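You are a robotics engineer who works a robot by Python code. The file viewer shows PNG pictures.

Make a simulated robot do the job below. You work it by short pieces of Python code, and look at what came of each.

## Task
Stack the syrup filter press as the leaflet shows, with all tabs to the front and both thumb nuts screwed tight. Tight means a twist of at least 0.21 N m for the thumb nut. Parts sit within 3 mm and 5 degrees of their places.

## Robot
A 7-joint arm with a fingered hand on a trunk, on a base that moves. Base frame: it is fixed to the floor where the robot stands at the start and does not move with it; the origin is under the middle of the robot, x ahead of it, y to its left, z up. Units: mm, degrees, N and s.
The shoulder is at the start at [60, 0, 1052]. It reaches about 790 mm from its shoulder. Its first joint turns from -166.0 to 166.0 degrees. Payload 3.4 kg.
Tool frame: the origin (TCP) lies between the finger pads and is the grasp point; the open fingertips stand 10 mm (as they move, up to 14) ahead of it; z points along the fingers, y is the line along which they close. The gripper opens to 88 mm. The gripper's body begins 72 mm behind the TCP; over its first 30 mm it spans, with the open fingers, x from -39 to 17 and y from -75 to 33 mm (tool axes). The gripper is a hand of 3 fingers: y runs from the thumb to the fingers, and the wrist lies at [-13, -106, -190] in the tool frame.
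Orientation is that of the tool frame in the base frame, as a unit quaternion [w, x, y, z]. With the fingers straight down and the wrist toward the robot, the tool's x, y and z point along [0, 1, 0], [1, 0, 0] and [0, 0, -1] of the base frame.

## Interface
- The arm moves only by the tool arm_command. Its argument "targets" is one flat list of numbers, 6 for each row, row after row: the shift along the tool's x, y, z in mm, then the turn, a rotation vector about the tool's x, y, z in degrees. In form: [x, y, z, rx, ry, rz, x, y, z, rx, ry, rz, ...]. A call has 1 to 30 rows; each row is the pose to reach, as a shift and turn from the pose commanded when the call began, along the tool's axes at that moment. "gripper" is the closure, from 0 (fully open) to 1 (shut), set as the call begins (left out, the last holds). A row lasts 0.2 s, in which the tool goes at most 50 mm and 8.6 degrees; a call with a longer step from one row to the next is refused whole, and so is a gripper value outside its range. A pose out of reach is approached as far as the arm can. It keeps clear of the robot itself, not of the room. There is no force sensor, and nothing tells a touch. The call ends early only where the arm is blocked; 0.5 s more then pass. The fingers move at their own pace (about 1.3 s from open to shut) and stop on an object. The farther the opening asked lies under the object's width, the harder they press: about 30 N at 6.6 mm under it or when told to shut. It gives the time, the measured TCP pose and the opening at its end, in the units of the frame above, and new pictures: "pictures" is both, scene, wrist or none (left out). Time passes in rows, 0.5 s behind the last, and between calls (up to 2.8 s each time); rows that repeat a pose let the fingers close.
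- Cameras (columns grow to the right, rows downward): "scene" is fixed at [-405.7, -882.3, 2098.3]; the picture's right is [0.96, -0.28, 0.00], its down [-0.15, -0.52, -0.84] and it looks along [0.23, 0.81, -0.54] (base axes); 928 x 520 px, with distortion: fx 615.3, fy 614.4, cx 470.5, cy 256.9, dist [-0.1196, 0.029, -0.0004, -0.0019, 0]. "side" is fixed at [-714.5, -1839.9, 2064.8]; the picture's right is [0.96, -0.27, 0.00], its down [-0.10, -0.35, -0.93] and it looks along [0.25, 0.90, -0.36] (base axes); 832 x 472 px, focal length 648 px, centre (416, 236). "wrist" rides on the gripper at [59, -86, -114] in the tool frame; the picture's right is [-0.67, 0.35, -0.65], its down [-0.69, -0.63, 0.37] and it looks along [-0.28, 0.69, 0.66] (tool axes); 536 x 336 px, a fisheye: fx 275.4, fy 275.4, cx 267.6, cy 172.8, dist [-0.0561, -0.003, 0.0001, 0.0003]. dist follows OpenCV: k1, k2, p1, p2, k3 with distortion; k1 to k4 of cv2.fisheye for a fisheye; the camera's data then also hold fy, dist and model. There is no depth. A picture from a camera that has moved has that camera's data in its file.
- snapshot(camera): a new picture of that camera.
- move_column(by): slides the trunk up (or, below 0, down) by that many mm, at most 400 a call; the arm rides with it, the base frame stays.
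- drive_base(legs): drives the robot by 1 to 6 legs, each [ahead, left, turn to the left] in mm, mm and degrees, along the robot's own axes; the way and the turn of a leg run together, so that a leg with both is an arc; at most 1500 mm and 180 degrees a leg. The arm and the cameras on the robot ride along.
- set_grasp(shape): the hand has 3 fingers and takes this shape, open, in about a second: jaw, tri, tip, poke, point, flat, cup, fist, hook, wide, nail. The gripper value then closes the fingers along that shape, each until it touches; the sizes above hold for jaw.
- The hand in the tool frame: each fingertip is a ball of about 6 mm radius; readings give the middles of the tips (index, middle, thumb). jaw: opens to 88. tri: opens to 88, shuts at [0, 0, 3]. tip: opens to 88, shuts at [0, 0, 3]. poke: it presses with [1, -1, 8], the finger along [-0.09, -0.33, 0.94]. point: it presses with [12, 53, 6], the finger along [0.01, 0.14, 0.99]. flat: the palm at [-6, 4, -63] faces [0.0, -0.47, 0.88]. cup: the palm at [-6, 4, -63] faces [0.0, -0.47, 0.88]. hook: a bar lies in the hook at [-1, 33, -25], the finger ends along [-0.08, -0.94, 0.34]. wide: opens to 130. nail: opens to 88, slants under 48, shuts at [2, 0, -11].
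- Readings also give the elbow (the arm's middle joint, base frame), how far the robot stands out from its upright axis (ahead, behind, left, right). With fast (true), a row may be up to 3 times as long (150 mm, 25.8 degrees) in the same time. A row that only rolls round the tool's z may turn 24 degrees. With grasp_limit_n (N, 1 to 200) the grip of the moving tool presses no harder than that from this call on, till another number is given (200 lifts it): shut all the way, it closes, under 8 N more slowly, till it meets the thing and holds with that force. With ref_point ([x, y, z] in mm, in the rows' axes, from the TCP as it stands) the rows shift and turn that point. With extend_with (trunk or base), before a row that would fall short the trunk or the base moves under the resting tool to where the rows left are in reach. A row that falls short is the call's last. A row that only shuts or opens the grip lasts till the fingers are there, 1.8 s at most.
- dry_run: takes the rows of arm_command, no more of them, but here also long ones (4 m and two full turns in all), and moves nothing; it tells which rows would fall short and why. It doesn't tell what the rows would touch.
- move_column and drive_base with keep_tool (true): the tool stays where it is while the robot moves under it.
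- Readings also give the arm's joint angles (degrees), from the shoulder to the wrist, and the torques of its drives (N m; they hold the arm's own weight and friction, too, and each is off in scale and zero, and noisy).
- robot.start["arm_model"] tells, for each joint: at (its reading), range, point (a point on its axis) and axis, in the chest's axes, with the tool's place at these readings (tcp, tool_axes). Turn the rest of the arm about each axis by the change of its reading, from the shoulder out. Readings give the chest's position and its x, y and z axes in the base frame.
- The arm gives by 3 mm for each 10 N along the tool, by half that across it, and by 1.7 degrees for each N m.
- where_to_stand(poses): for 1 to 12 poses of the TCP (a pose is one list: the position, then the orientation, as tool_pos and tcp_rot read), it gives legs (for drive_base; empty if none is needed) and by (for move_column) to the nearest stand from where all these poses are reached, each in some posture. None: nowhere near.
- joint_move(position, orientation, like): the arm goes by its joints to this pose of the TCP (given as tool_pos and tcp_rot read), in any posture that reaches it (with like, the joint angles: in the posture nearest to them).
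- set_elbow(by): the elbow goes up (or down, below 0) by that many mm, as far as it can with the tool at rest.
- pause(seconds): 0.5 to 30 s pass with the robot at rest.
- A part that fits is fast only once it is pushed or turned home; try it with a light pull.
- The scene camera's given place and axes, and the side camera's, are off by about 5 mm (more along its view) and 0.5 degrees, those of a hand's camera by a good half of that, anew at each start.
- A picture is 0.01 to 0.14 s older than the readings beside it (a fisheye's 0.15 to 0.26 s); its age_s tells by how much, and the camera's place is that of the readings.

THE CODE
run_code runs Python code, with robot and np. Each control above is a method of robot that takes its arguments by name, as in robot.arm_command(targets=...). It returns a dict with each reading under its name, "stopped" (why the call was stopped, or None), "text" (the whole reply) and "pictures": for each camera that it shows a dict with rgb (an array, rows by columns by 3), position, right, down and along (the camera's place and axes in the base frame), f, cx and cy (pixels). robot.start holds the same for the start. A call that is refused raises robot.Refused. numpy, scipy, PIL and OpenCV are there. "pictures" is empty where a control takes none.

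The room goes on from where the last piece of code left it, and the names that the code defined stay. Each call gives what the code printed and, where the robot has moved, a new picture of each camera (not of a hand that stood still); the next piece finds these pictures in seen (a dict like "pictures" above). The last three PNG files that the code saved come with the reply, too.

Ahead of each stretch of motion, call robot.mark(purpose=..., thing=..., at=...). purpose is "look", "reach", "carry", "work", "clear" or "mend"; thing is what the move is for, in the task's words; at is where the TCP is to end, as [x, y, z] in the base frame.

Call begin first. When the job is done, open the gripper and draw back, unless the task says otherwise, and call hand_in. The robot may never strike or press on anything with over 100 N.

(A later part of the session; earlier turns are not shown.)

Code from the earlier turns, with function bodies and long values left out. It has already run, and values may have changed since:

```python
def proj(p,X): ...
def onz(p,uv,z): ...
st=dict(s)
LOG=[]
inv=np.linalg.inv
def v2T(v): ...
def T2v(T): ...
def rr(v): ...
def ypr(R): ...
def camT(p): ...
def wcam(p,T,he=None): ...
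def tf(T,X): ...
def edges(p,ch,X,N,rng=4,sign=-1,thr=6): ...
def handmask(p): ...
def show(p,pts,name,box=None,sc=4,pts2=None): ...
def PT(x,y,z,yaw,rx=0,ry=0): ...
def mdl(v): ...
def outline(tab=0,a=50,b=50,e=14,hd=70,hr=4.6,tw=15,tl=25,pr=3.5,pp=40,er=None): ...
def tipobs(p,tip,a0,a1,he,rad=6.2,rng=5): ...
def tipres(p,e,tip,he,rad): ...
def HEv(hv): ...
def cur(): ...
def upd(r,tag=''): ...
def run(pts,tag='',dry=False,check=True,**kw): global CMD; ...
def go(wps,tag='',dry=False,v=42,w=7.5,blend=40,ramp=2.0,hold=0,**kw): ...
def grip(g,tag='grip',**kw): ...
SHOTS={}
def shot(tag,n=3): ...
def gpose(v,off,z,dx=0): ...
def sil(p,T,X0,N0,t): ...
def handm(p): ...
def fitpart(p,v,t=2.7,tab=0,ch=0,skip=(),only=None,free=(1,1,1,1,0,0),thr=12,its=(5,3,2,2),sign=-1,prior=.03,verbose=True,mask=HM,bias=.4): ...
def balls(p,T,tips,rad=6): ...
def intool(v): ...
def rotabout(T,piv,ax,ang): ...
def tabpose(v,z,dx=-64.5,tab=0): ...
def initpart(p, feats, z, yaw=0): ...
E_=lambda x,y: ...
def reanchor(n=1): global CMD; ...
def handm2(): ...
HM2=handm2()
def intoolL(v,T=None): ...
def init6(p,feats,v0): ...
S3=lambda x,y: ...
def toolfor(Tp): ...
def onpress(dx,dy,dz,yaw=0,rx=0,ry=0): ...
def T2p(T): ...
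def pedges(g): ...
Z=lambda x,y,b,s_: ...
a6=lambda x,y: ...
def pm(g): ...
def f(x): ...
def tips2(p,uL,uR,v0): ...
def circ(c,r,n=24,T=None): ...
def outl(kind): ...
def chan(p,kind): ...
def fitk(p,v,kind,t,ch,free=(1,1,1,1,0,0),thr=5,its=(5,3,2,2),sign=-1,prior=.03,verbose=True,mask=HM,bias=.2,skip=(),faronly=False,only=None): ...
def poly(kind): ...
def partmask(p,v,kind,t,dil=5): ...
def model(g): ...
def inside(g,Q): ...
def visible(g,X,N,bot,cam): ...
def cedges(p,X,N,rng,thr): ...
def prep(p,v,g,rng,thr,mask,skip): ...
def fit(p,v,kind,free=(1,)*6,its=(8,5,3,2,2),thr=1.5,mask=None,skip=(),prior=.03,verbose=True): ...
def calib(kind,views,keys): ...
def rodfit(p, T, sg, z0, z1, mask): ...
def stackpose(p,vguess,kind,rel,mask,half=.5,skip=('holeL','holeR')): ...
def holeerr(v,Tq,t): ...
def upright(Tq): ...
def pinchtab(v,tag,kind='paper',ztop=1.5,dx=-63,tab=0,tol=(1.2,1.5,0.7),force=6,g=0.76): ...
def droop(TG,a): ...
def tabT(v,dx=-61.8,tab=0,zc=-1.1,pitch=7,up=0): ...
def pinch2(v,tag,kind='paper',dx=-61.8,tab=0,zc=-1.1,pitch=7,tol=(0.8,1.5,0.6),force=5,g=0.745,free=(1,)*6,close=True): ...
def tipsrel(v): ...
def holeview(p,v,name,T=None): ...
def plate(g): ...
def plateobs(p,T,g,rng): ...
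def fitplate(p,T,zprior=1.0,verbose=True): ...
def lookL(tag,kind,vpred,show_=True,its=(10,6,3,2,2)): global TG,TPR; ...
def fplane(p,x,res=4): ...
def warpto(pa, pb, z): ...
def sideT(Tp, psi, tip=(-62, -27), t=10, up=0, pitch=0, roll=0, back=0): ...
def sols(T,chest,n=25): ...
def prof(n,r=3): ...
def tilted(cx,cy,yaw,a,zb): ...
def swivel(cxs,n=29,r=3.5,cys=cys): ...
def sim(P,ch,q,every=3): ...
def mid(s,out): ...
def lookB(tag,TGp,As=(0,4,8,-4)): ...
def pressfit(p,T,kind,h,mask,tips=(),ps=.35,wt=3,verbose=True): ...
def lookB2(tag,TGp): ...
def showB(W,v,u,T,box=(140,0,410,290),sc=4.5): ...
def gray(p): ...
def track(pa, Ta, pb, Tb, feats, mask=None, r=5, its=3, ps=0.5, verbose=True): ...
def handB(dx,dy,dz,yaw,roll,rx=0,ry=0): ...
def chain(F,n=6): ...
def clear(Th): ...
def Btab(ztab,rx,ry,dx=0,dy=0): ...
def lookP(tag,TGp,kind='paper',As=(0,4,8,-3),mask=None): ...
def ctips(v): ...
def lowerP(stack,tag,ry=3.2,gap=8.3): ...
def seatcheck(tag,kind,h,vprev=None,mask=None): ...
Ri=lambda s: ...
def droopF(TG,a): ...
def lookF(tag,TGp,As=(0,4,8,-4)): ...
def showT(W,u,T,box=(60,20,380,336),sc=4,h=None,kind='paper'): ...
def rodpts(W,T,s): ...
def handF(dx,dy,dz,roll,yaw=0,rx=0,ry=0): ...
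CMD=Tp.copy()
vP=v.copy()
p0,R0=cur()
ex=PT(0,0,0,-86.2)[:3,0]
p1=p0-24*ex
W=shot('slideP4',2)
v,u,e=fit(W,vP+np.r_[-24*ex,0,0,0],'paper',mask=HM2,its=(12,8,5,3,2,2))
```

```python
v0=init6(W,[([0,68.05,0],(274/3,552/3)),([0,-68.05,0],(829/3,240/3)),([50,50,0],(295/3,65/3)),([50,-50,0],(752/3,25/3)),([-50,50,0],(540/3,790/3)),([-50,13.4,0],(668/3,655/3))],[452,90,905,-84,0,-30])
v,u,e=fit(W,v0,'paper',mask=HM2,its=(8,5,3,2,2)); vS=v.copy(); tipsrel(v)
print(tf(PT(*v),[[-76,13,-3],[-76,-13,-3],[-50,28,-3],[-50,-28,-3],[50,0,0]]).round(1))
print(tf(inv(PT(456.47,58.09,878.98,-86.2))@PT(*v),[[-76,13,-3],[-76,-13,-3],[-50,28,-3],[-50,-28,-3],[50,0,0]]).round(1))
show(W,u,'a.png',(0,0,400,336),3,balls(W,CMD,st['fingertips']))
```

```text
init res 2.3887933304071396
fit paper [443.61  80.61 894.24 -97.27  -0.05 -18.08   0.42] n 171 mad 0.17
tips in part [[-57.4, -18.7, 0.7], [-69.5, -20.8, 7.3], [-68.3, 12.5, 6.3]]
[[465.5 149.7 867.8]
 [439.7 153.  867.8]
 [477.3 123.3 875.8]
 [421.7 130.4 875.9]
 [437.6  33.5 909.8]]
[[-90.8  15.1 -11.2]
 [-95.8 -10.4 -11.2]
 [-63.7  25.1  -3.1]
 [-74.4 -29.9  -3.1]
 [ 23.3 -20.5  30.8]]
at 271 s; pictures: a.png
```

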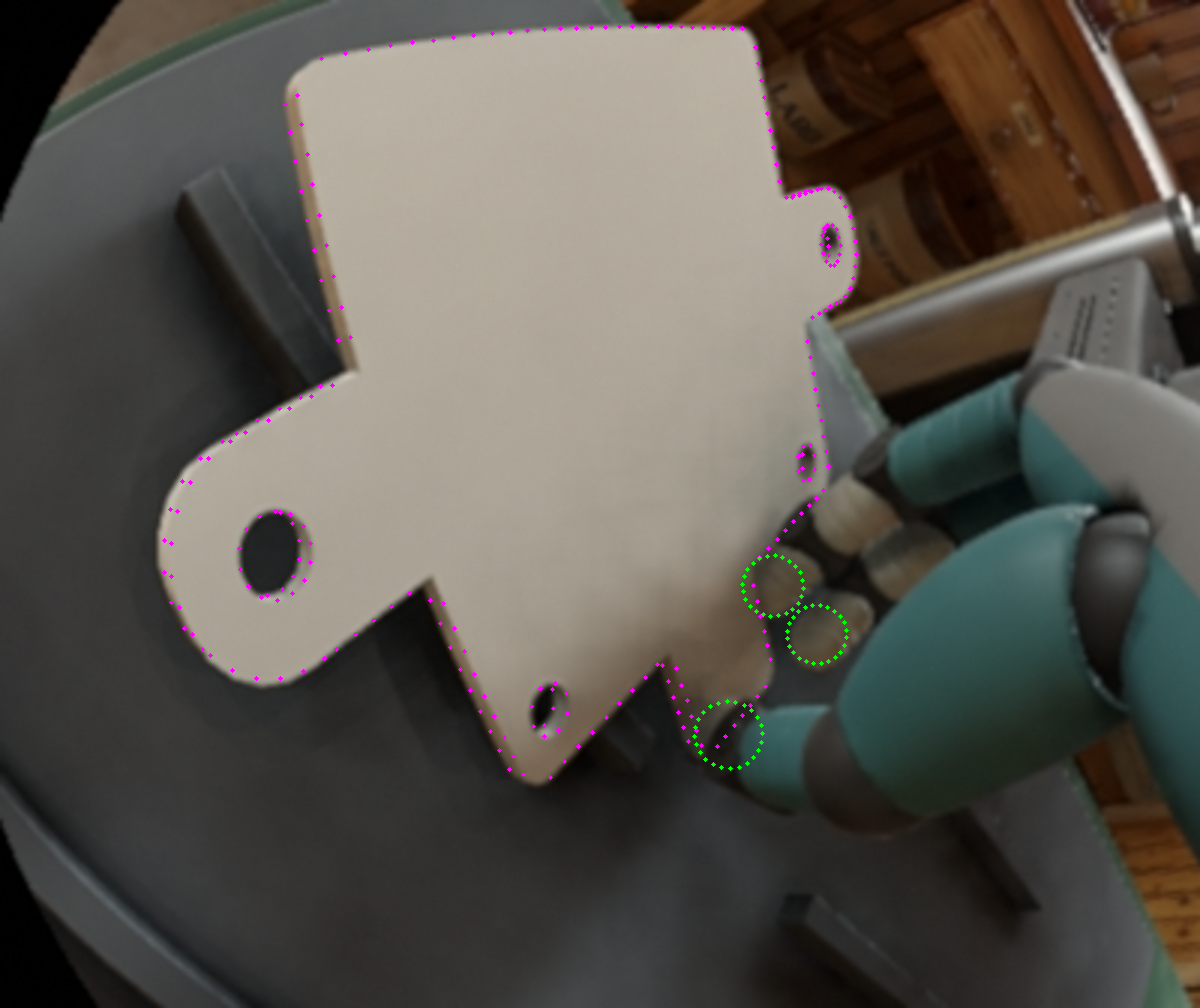

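```python
vE=np.array([443.3,78.4,879,-97.3,0,0])
p0,R0=cur()
go([(p0+[0,0,5],R0),tabT(vE,dx=-65,zc=.1,pitch=7,up=9)],'reP4',v=6,w=3,ramp=1.5,blend=3,gripper=0.63)
W=shot('reP4',4); v,u,e=fit(W,vE,'paper',mask=HM2,its=(12,8,5,3,2,2)); vP=v.copy()
tipsrel(v); ctips(v); print(st['fingertips'])
Wb=dict(W); Wb['rgb']=np.clip((W['rgb'].astype(float)/255)**.6*300,0,255).astype(np.uint8)
show(Wb,u,'a.png',(0,0,400,336),3,balls(W,CMD,st['fingertips']))
```

```text
reP4 | t 273.3 cmd [451.52 142.54 890.73] [172.7   0.   -7. ] dev [ 0.3 -0.6  0.5 -0.   0.1  0.1] w 31.6 q [15.8, 55.0, -18.6, 61.7, 5.9, 101.8, 152.4] tq [-0.35, -9.99, -1.78, -4.87, -0.25, 0.42, 0.04] 
fit paper [443.85  76.56 880.62 -97.06   0.31  -0.25   0.09] n 186 mad 0.13
tips in part [[-60.9, -22.9, 6.4], [-75.5, -22.7, 8.5], [-66.7, 22.5, 7.1]]
closed tips [[-61.9, -19.5, 6.9], [-75.8, -19.4, 8.7], [-66.6, 17.5, 8.1]]
[[6.0, 22.4, 3.4], [-8.7, 22.3, 3.1], [0.0, -23.0, 3.2]]
at 273 s; pictures: scene, wrist, side, a.png
```

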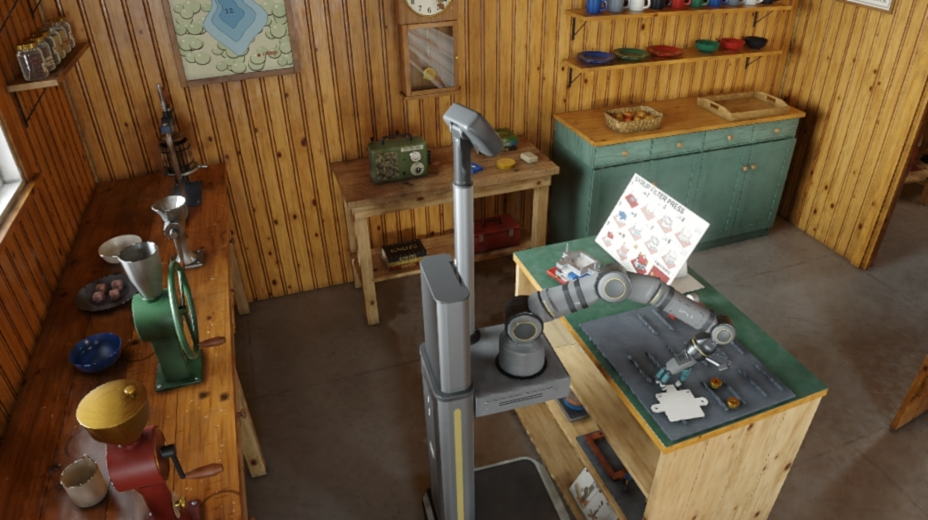

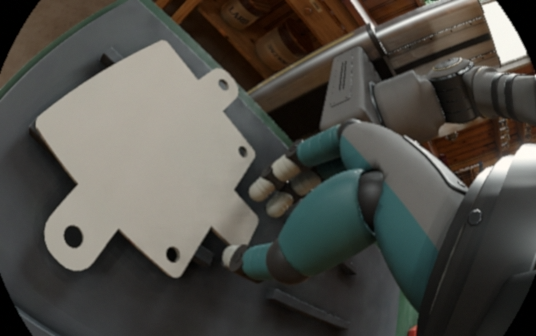

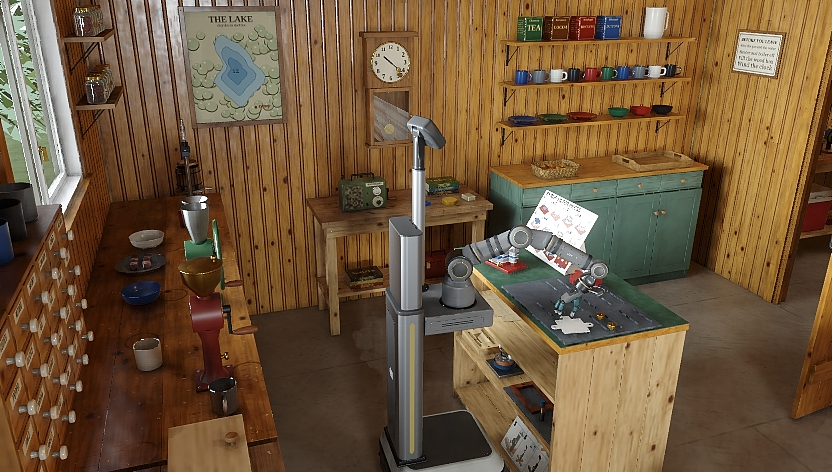

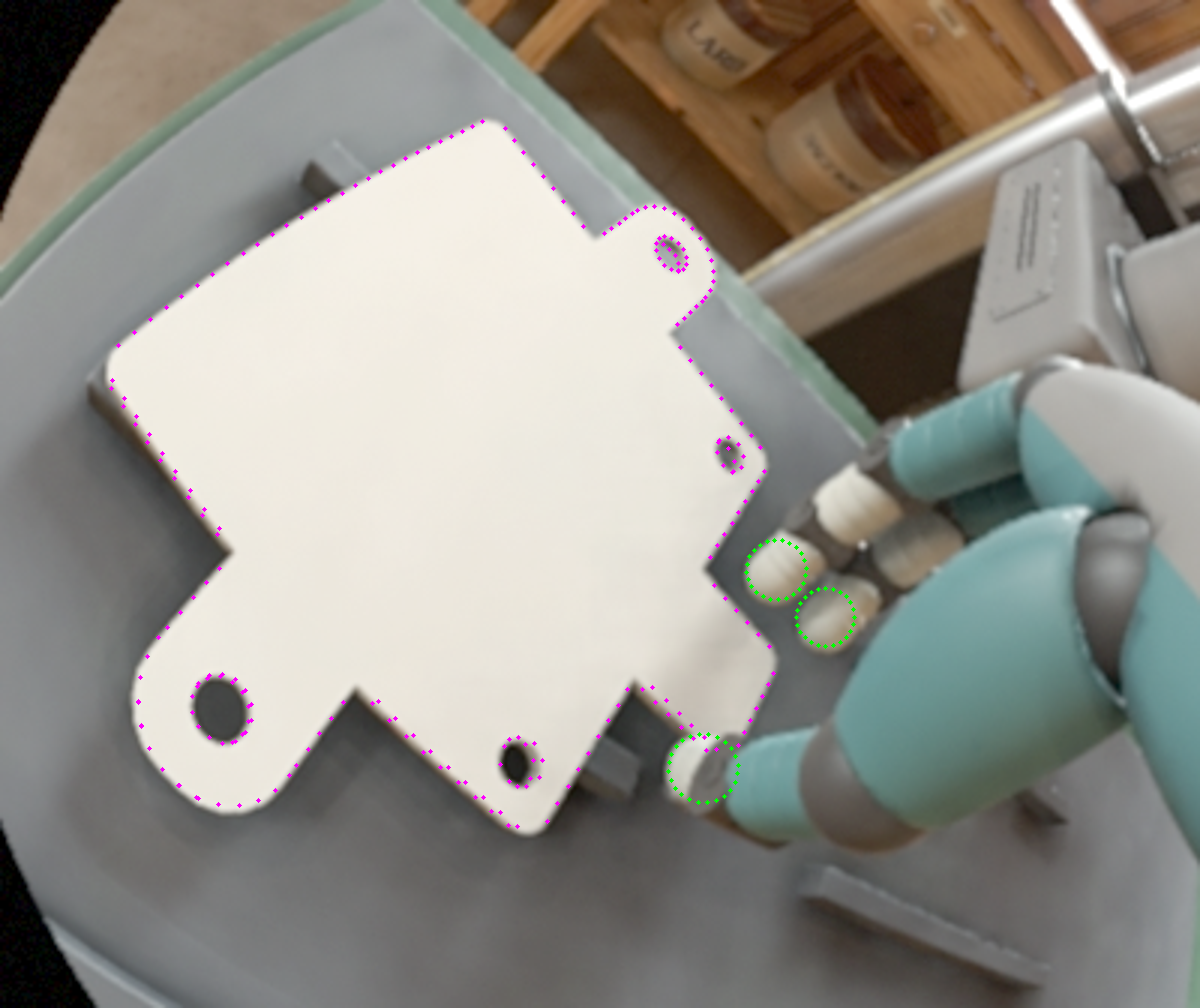

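```python
Tq=PT(*vP)
L=[[x,y,-3] for x in np.arange(-66,-49,4) for y in(16,20,24,28,32)]
show(Wb,proj(Wb,tf(Tq,L)),'a.png',(170,200,270,295),10)
for uv in [(640,765),(620,795)]:
    X=onz(W,[np.array(uv)/3],vP[2]-3); print(uv,tf(inv(PT(*vP)),X).round(1))
for L in LOG:
    if L[0] in('gripP3','grip','liftP3') and L[1]['clock']>190: print(L[0],L[1]['clock'],L[1]['fingertips'])
for k in SHOTS: 
    if 'P3' in k or 'P2' in k or 'P1' in k: print(k,end=' ')
```

```text
(640, 765) [[-61.4  25.3  -2.9]]
(620, 795) [[-60.9  32.5  -2.9]]
grip 194.7 [[5.5, 18.9, 3.0], [-9.9, 20.3, 3.5], [0.1, -17.1, 1.5]]
liftP3 196.3 [[5.5, 18.9, 3.0], [-9.9, 20.3, 3.5], [0.6, -16.4, 2.3]]
grip 208.8 [[5.5, 15.7, 3.5], [-9.3, 15.2, 2.2], [0.0, -22.0, 2.6]]
grip 216.4 [[4.8, 17.2, 3.0], [-9.4, 16.9, 3.7], [0.0, -18.6, 1.7]]
liftP3 218.2 [[4.8, 17.2, 3.0], [-9.4, 16.9, 3.7], [0.5, -19.8, 2.1]]
grip 232.6 [[5.1, 25.9, 3.4], [-8.5, 24.7, 3.3], [0.0, -27.0, 2.4]]
grip 241.6 [[4.8, 11.8, 3.0], [-10.1, 11.8, 1.3], [-0.2, -12.2, 1.7]]
grip 259.8 [[4.6, 20.3, 3.9], [-9.5, 21.3, 2.7], [-0.2, -21.7, 2.2]]
atP3 fixP3 gripP3
at 273 s; pictures: a.png
```

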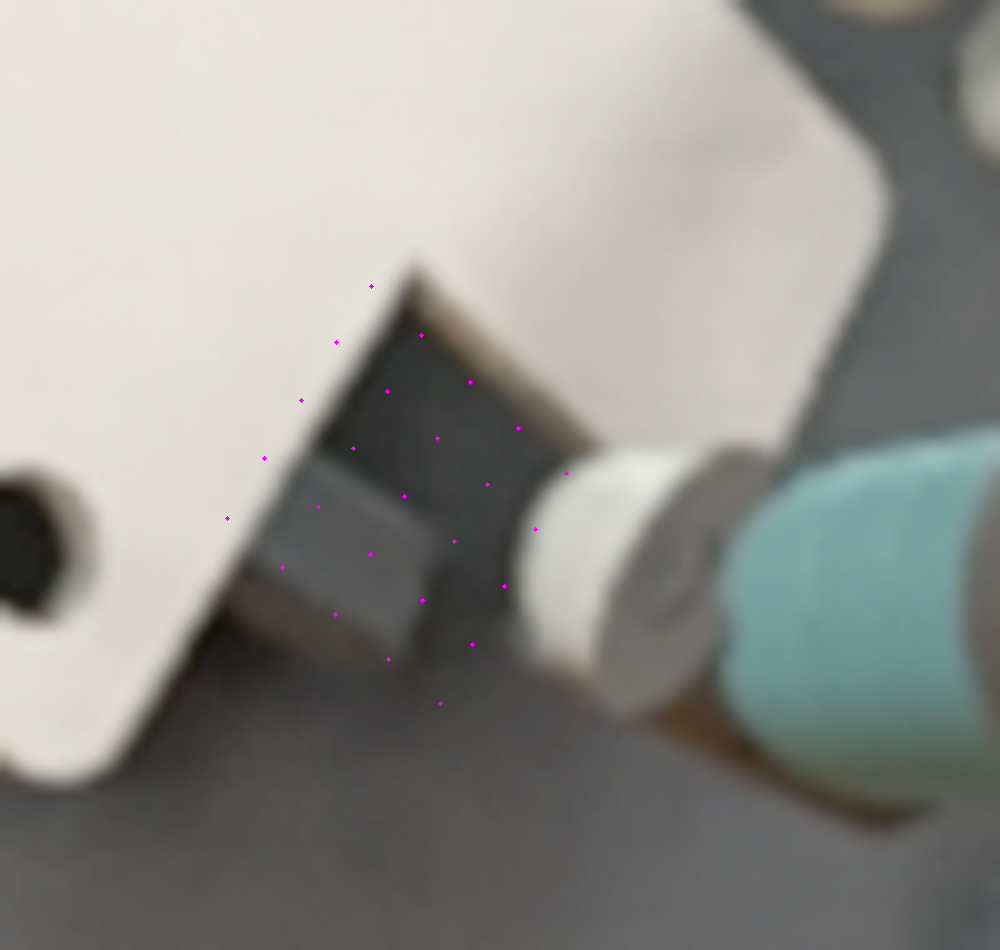

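```python
vF=vP.copy(); vF[4:]=0
a=tabT(vF,dx=-68,tab=-2,zc=-.3,pitch=8,up=2.5); b=tabT(vF,dx=-67,tab=-2.8,zc=-.3,pitch=8); c=tabT(vF,dx=-62.6,tab=-4.6,zc=-.3,pitch=8)
robot.mark(purpose='reach',thing='filter paper',at=[float(x) for x in c[0]])
go([a,b,c],'fixP4',v=4,w=2.5,ramp=1,blend=2)
W=shot('fixP4',4); v,u,e=fit(W,vP,'paper',mask=HM2,its=(8,5,3,2,2)); vP=v.copy()
tipsrel(v); ctips(v); print(st['fingertips'])
show(W,u,'a.png',(100,130,340,320),6,balls(W,CMD,st['fingertips']))
```

```text
fixP4 | t 274.7 cmd [446.93 138.87 882.92] [172.94   0.    -8.  ] dev [ 0.6 -1.   1.7  0.  -0.1 -0.3] w 31.5 q [16.7, 55.3, -18.5, 62.5, 6.2, 100.9, 151.2] tq [0.28, -10.74, -2.08, -4.35, -0.49, 0.21, 0.07] 
fit paper [443.02  76.16 878.96 -96.07   0.22  -0.08   0.09] n 173 mad 0.14
tips in part [[-57.7, -25.2, -0.1], [-72.2, -24.9, 2.3], [-63.9, 19.9, 1.4]]
closed tips [[-58.6, -21.8, 0.5], [-72.4, -21.6, 2.4], [-62.8, 15.3, 1.8]]
[[6.0, 22.4, 3.4], [-8.7, 22.3, 3.1], [-1.1, -22.6, 2.8]]
at 275 s; pictures: scene, wrist, side, a.png
```

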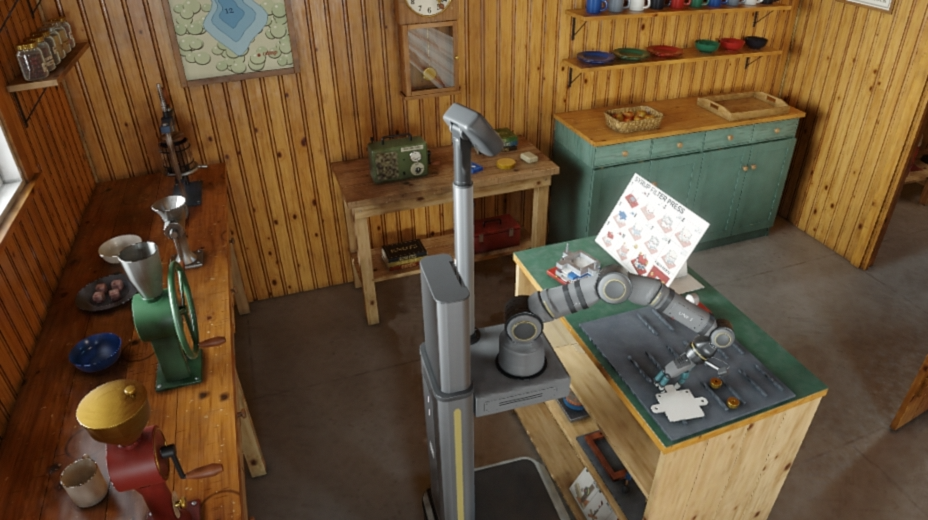

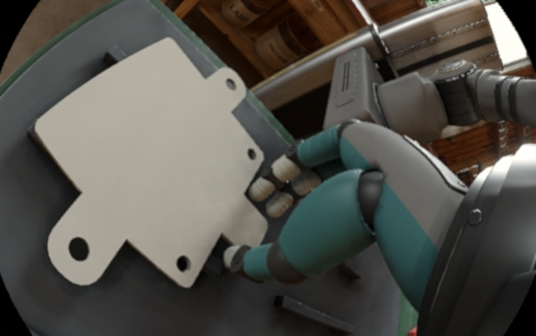

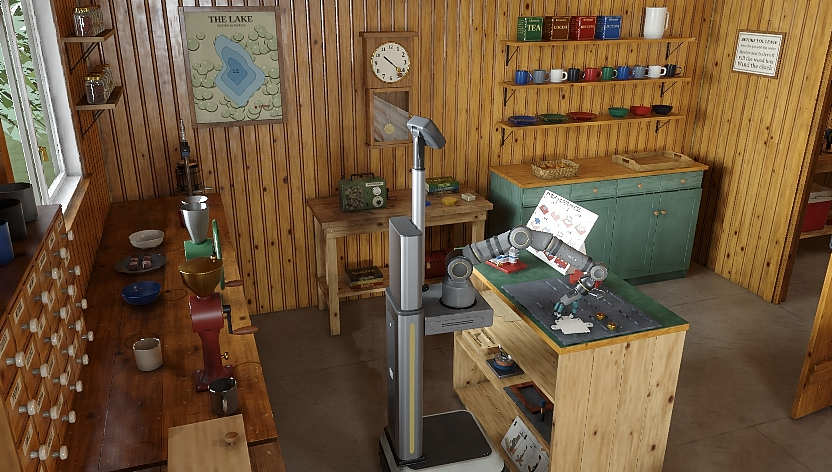

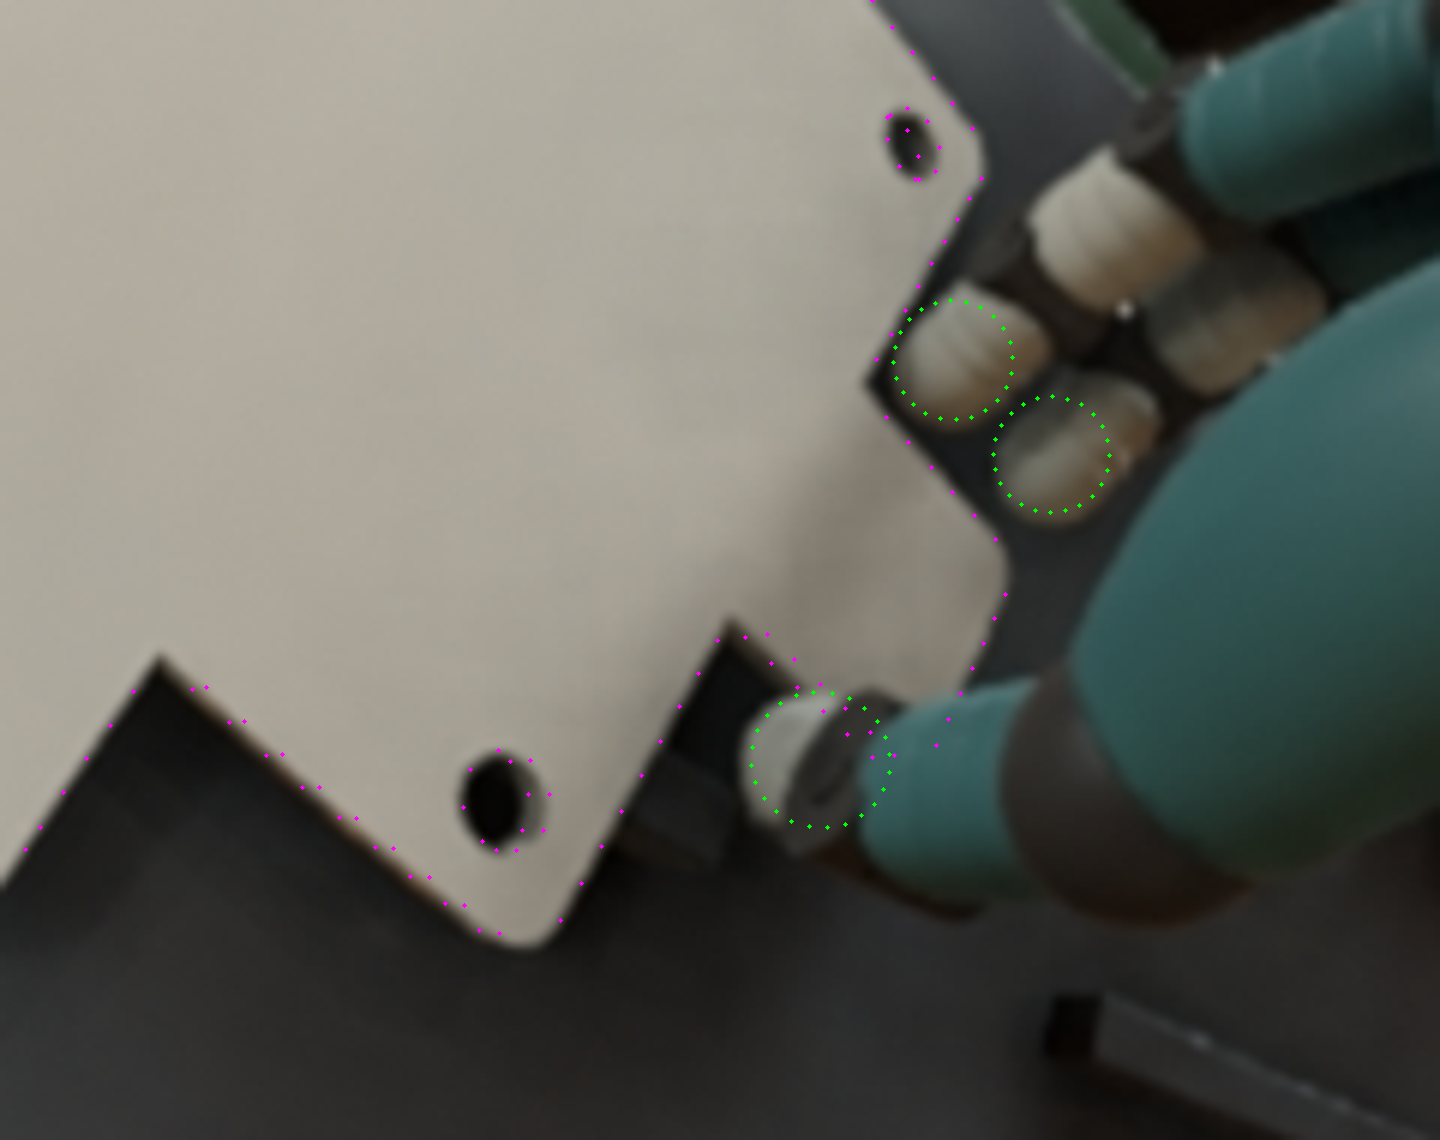

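```python
p0,R0=cur()
run([(p0+PT(*vP)[:3,:3]@[.4,-.4,-1.7],R0)],'fixP4',check=False)
W=shot('fixP4',4); v,u,e=fit(W,vP,'paper',mask=HM2,its=(8,5,3,2,2)); vP=v.copy()
tipsrel(v); ctips(v); print(st['fingertips'])
show(W,u,'a.png',(100,130,340,320),6,balls(W,CMD,st['fingertips']))
```

```text
fixP4 | t 275.5 cmd [446.5  138.51 881.21] [172.94   0.    -8.  ] dev [-0.1  0.2  1.6 -0.  -0.1 -0.1] w 32.7 q [16.7, 55.4, -18.5, 62.7, 6.2, 100.6, 151.1] tq [0.57, -9.78, -2.42, -4.22, -0.68, -0.13, 0.17] 
fit paper [442.6   76.12 878.71 -95.79   0.11  -0.11   0.07] n 168 mad 0.15
tips in part [[-59.1, -24.3, -1.3], [-72.0, -24.5, 0.8], [-63.4, 19.4, 1.2]]
closed tips [[-58.4, -21.5, -1.0], [-72.2, -21.2, 1.0], [-62.4, 15.6, 0.4]]
[[4.4, 21.8, 3.4], [-8.7, 22.3, 3.1], [-1.2, -21.8, 1.6]]
at 276 s; pictures: scene, wrist, side, a.png
```

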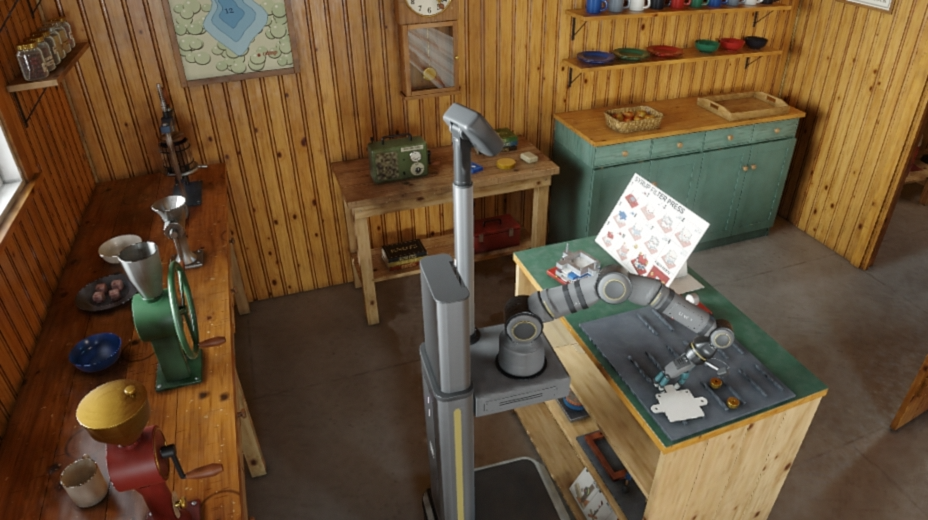

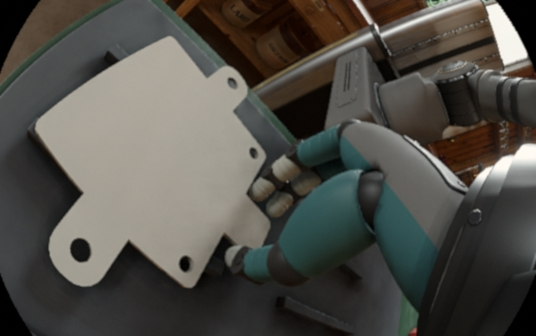

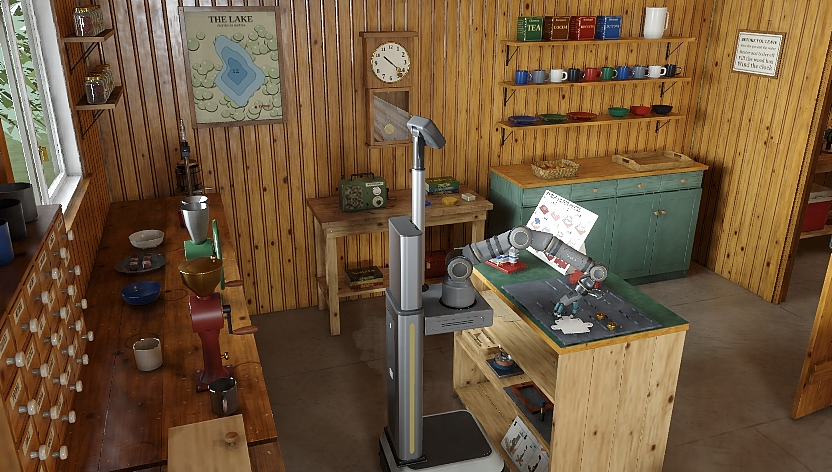

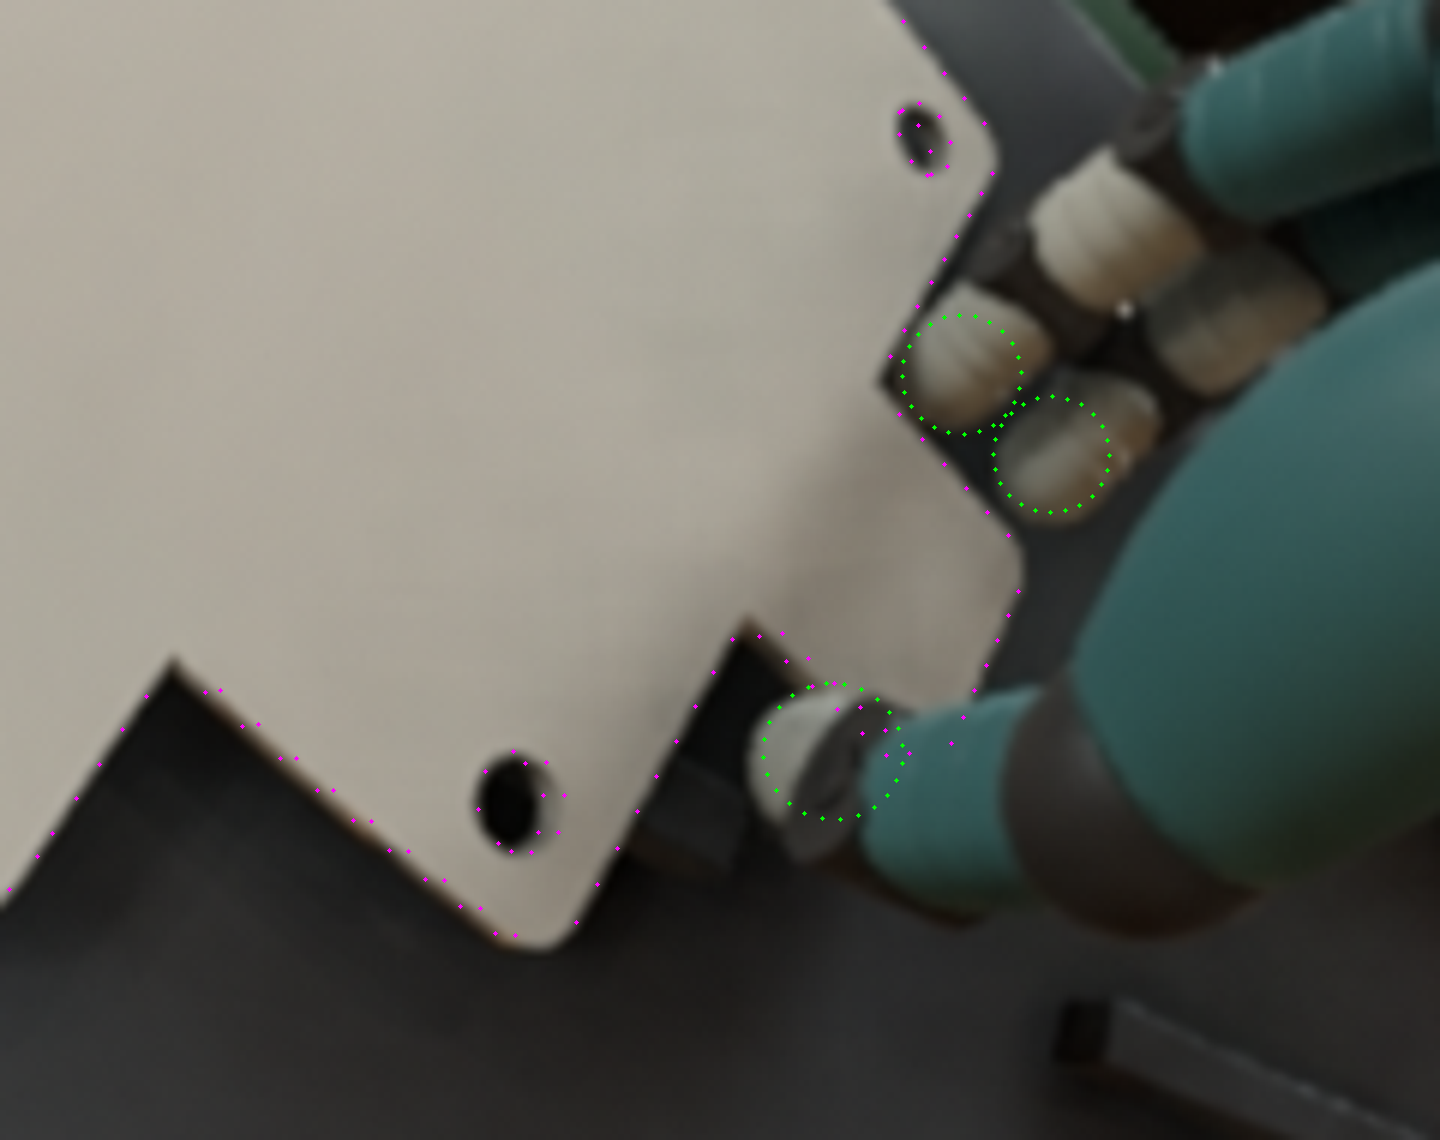

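```python
grip(0.745,'gripP4',grasp_limit_n=9)
W=shot('gripP4',4); v,u,e=fit(W,vP,'paper',mask=HM2,its=(12,8,5,3,2,2)); vP=v.copy()
tipsrel(v); ctips(v); print(st['fingertips'])
show(W,u,'a.png',(0,0,400,336),3,balls(W,CMD,st['fingertips']))
```

```text
gripP4 | t 276.7 cmd [446.5  138.51 881.21] [172.94   0.    -8.  ] dev [-0.4 -0.3  1.2 -0.1  0.1 -0.3] w 26.6 q [16.7, 55.4, -18.5, 62.7, 6.2, 100.6, 151.2] tq [-0.08, -10.55, -1.39, -4.65, -0.17, 0.39, 0.04] 
[[5.2, 17.2, 3.3], [-10.6, 18.0, 3.0], [-0.4, -19.6, 1.3]]
fit paper [439.94  75.78 879.33 -96.31   0.53  -0.06   0.11] n 167 mad 0.14
tips in part [[-58.6, -17.7, -1.9], [-74.2, -18.2, 0.6], [-63.4, 19.2, 0.5]]
closed tips [[-58.8, -19.4, -1.5], [-72.7, -19.2, 0.4], [-63.1, 17.6, -0.4]]
[[5.2, 17.2, 3.3], [-10.6, 18.0, 3.0], [-0.4, -19.6, 1.3]]
at 277 s; pictures: scene, wrist, side, a.png
```

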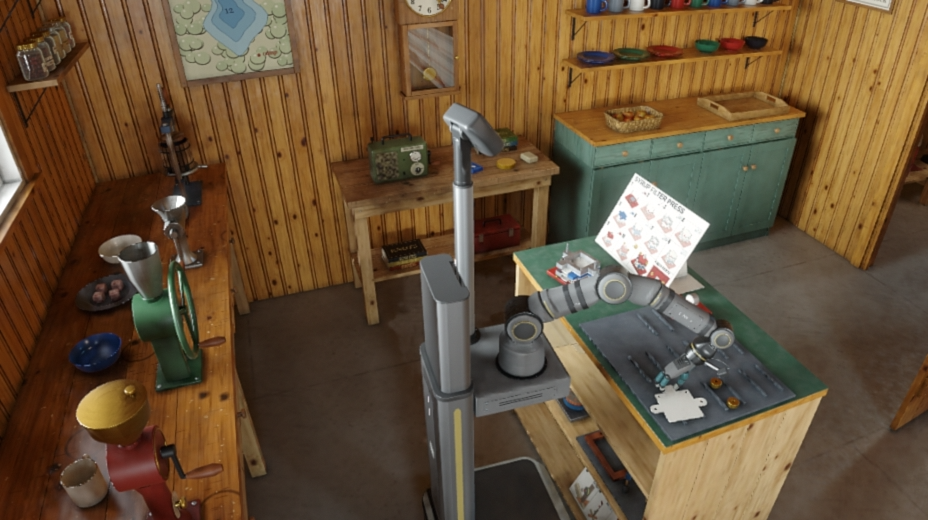

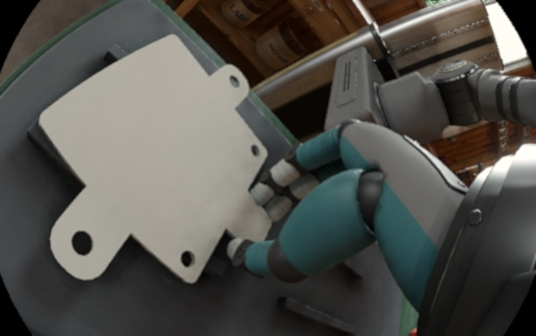

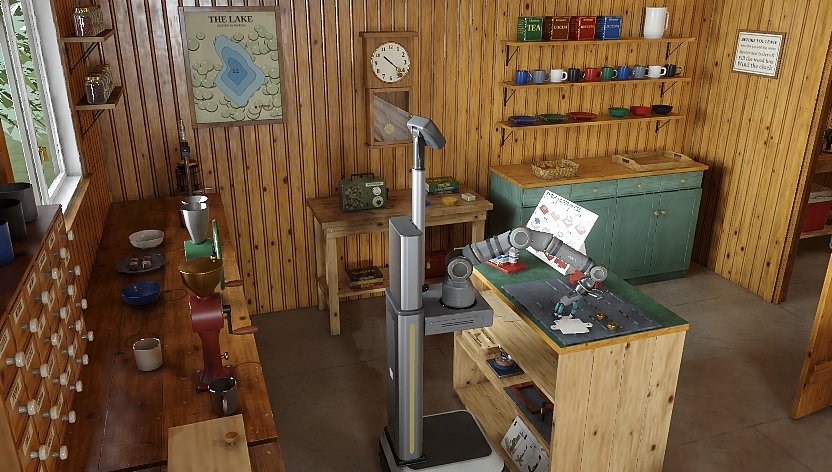

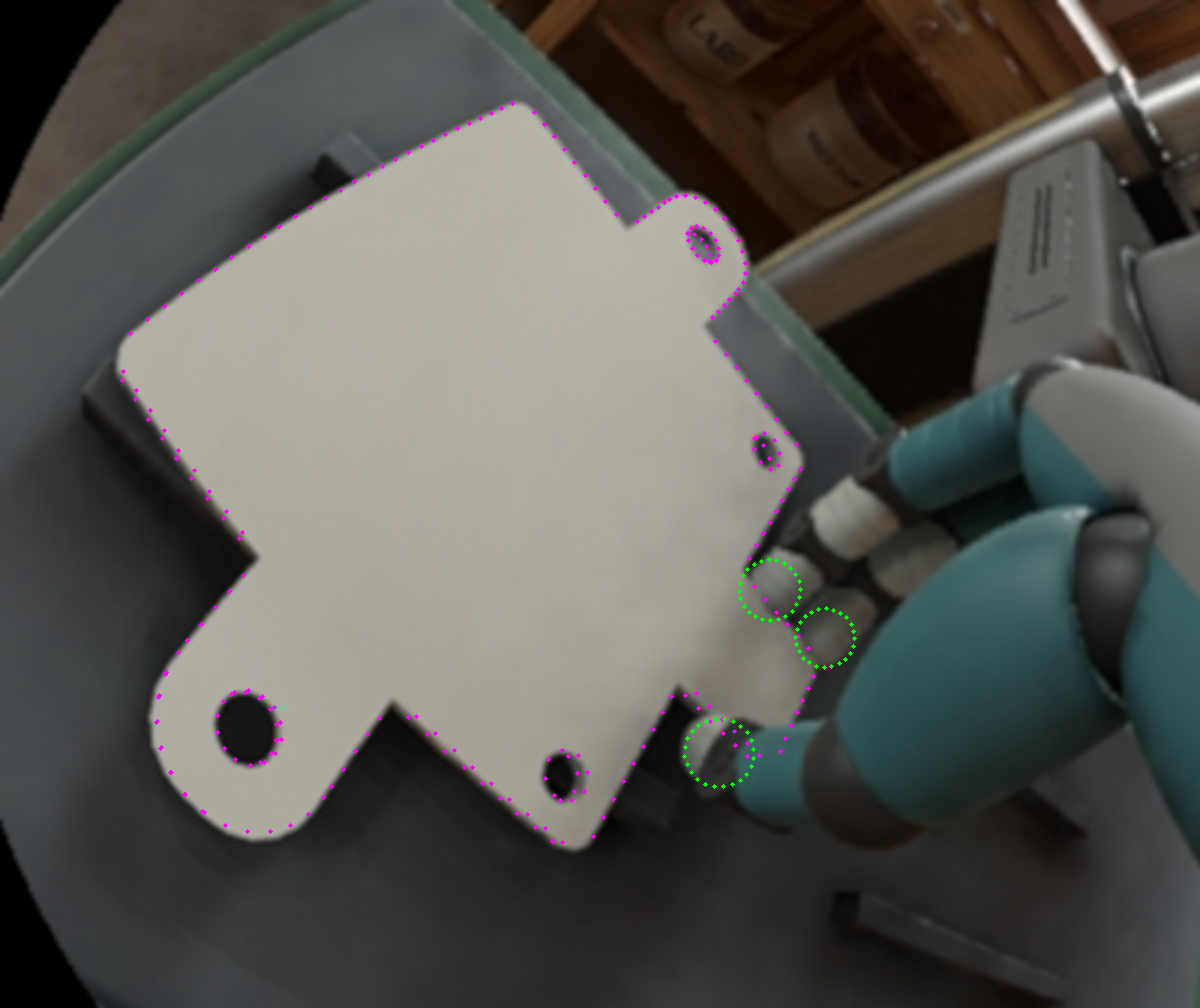

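```python
TG=inv(CMD)@PT(*vP); TG4=TG.copy()
robot.mark(purpose='carry',thing='filter paper',at=[float(x) for x in toolfor(onpress(0,0,56))[0]])
p0,R0=cur()
go([(p0+[0,0,14],R0),(p0+[0,8,26],R0)],'liftP4',v=8,ramp=1.5,blend=6)
W,v=lookP('liftP4',TG4); ctips(v)
TG=inv(CMD)@PT(*v)
```

```text
liftP4 | t 278.5 cmd [446.5  146.51 907.21] [172.94   0.    -8.  ] dev [ 1.4  1.6  0.3 -0.1  0.1 -0.3] w 23.7 q [15.4, 52.2, -18.8, 63.4, 6.1, 103.3, 151.8] tq [0.0, -10.05, -1.43, -4.91, -0.16, 0.37, -0.01] 
paper [442.34  83.93 897.9  -95.14  -2.61   5.96] 174 change in hand [-0.42  2.3  -7.45  1.14 -3.14  6.03]
tips in part [[-58.8, -18.9, -1.7], [-74.6, -19.3, -0.8], [-63.9, 16.8, 1.4]]
[[5.2, 17.2, 3.3], [-10.6, 18.0, 3.0], [-1.1, -18.4, 2.2]]
closed tips [[-59.0, -20.7, -1.4], [-73.0, -20.3, -0.9], [-62.9, 16.3, 1.4]]
at 279 s; pictures: scene, wrist, side, a.png
```

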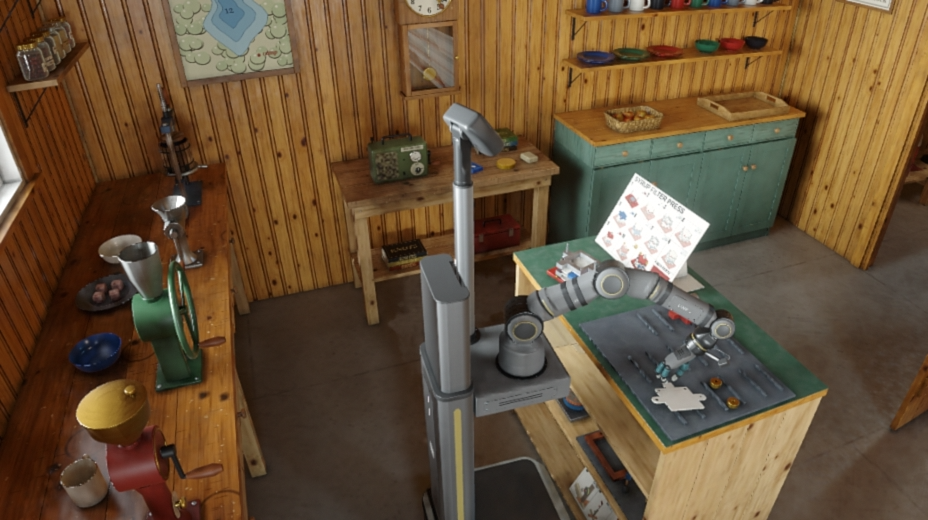

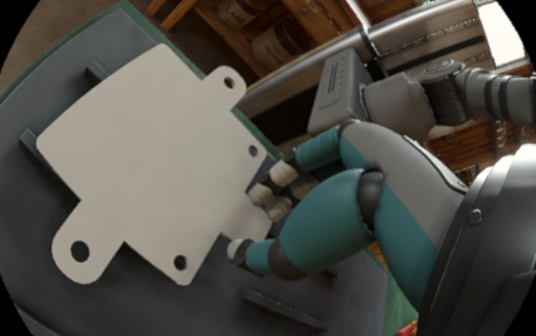

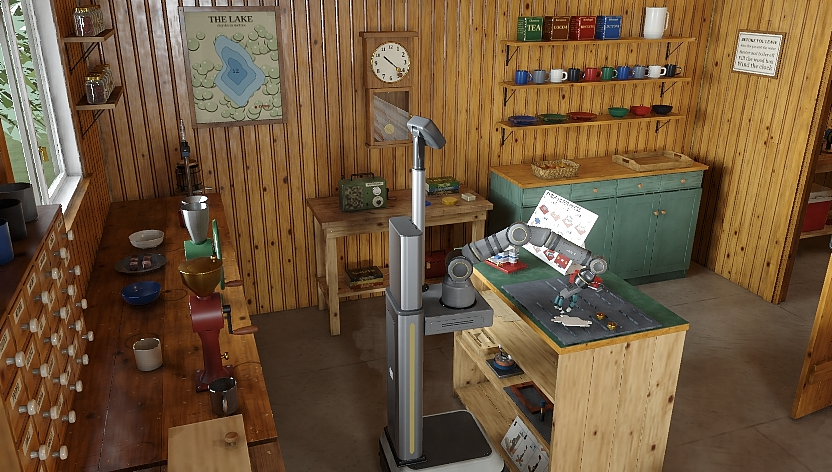

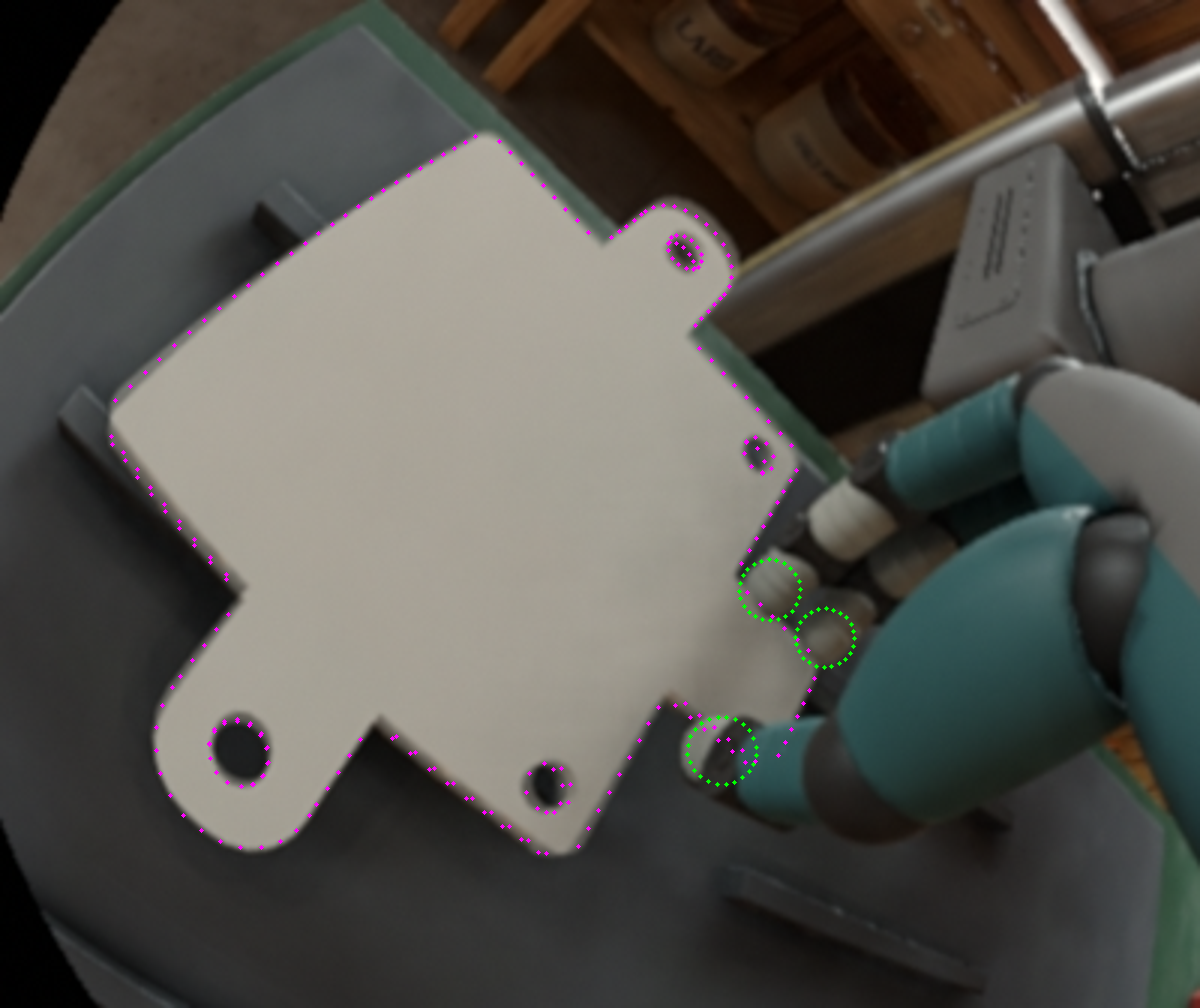

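```python
W,v=lookP('liftP4',TG,As=(0,3)); ctips(v)
TG=inv(CMD)@PT(*v)
```

```text
paper [442.12  84.12 897.03 -94.84  -4.74   5.67] 171 change in hand [-0.08 -0.19 -0.89  0.18 -2.16 -0.3 ]
tips in part [[-58.8, -18.5, -1.1], [-74.6, -18.8, -0.2], [-63.8, 17.1, 3.3]]
[[5.2, 17.2, 3.3], [-10.6, 18.0, 3.0], [-1.1, -18.4, 2.2]]
closed tips [[-59.0, -20.3, -1.0], [-73.0, -19.9, -0.4], [-62.7, 16.6, 3.2]]
at 279 s; pictures: a.png
```

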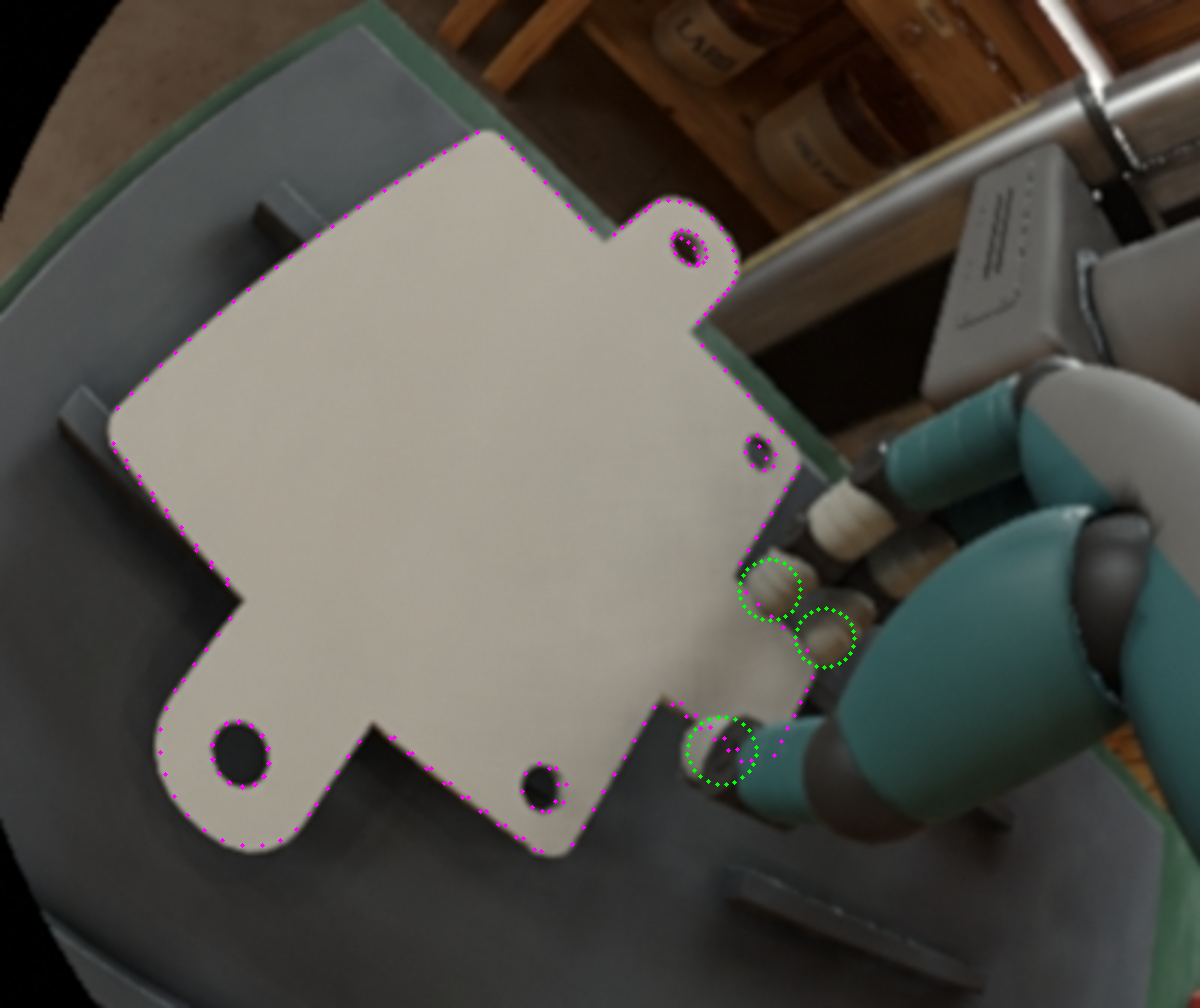

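```python
p0,R0=cur()
p1=np.array([452,153,882.0])
robot.mark(purpose='mend',thing='filter paper',at=[float(x) for x in p1])
go([(p0+[5,6,-14],R0),(p1,R0)],'downP4',v=11,ramp=1,blend=5)
W,v=lookP('downP4',TG,As=(0,-5,4)); ctips(v)
```

```text
downP4 | t 280.0 cmd [452. 153. 882.] [172.94   0.    -8.  ] dev [ 0.9  0.   0.4 -0.2  0.  -0.3] w 22.3 q [15.0, 55.0, -18.3, 63.1, 7.1, 100.8, 152.8] tq [-0.22, -9.61, -1.35, -3.99, -0.01, 0.02, 0.03] 
paper [445.78  89.81 890.01 -94.32   2.17 -14.77] 183 change in hand [ -0.85  -3.27  17.99   0.01   6.94 -20.45]
tips in part [[-60.6, -16.1, 4.2], [-74.0, -15.0, 9.8], [-63.9, 18.8, 4.9]]
[[5.2, 17.2, 3.3], [-9.3, 16.9, 3.3], [-0.1, -17.5, 2.9]]
closed tips [[-60.8, -17.9, 4.6], [-73.7, -17.1, 10.0], [-63.5, 19.3, 5.5]]
at 280 s; pictures: scene, wrist, side, a.png
```

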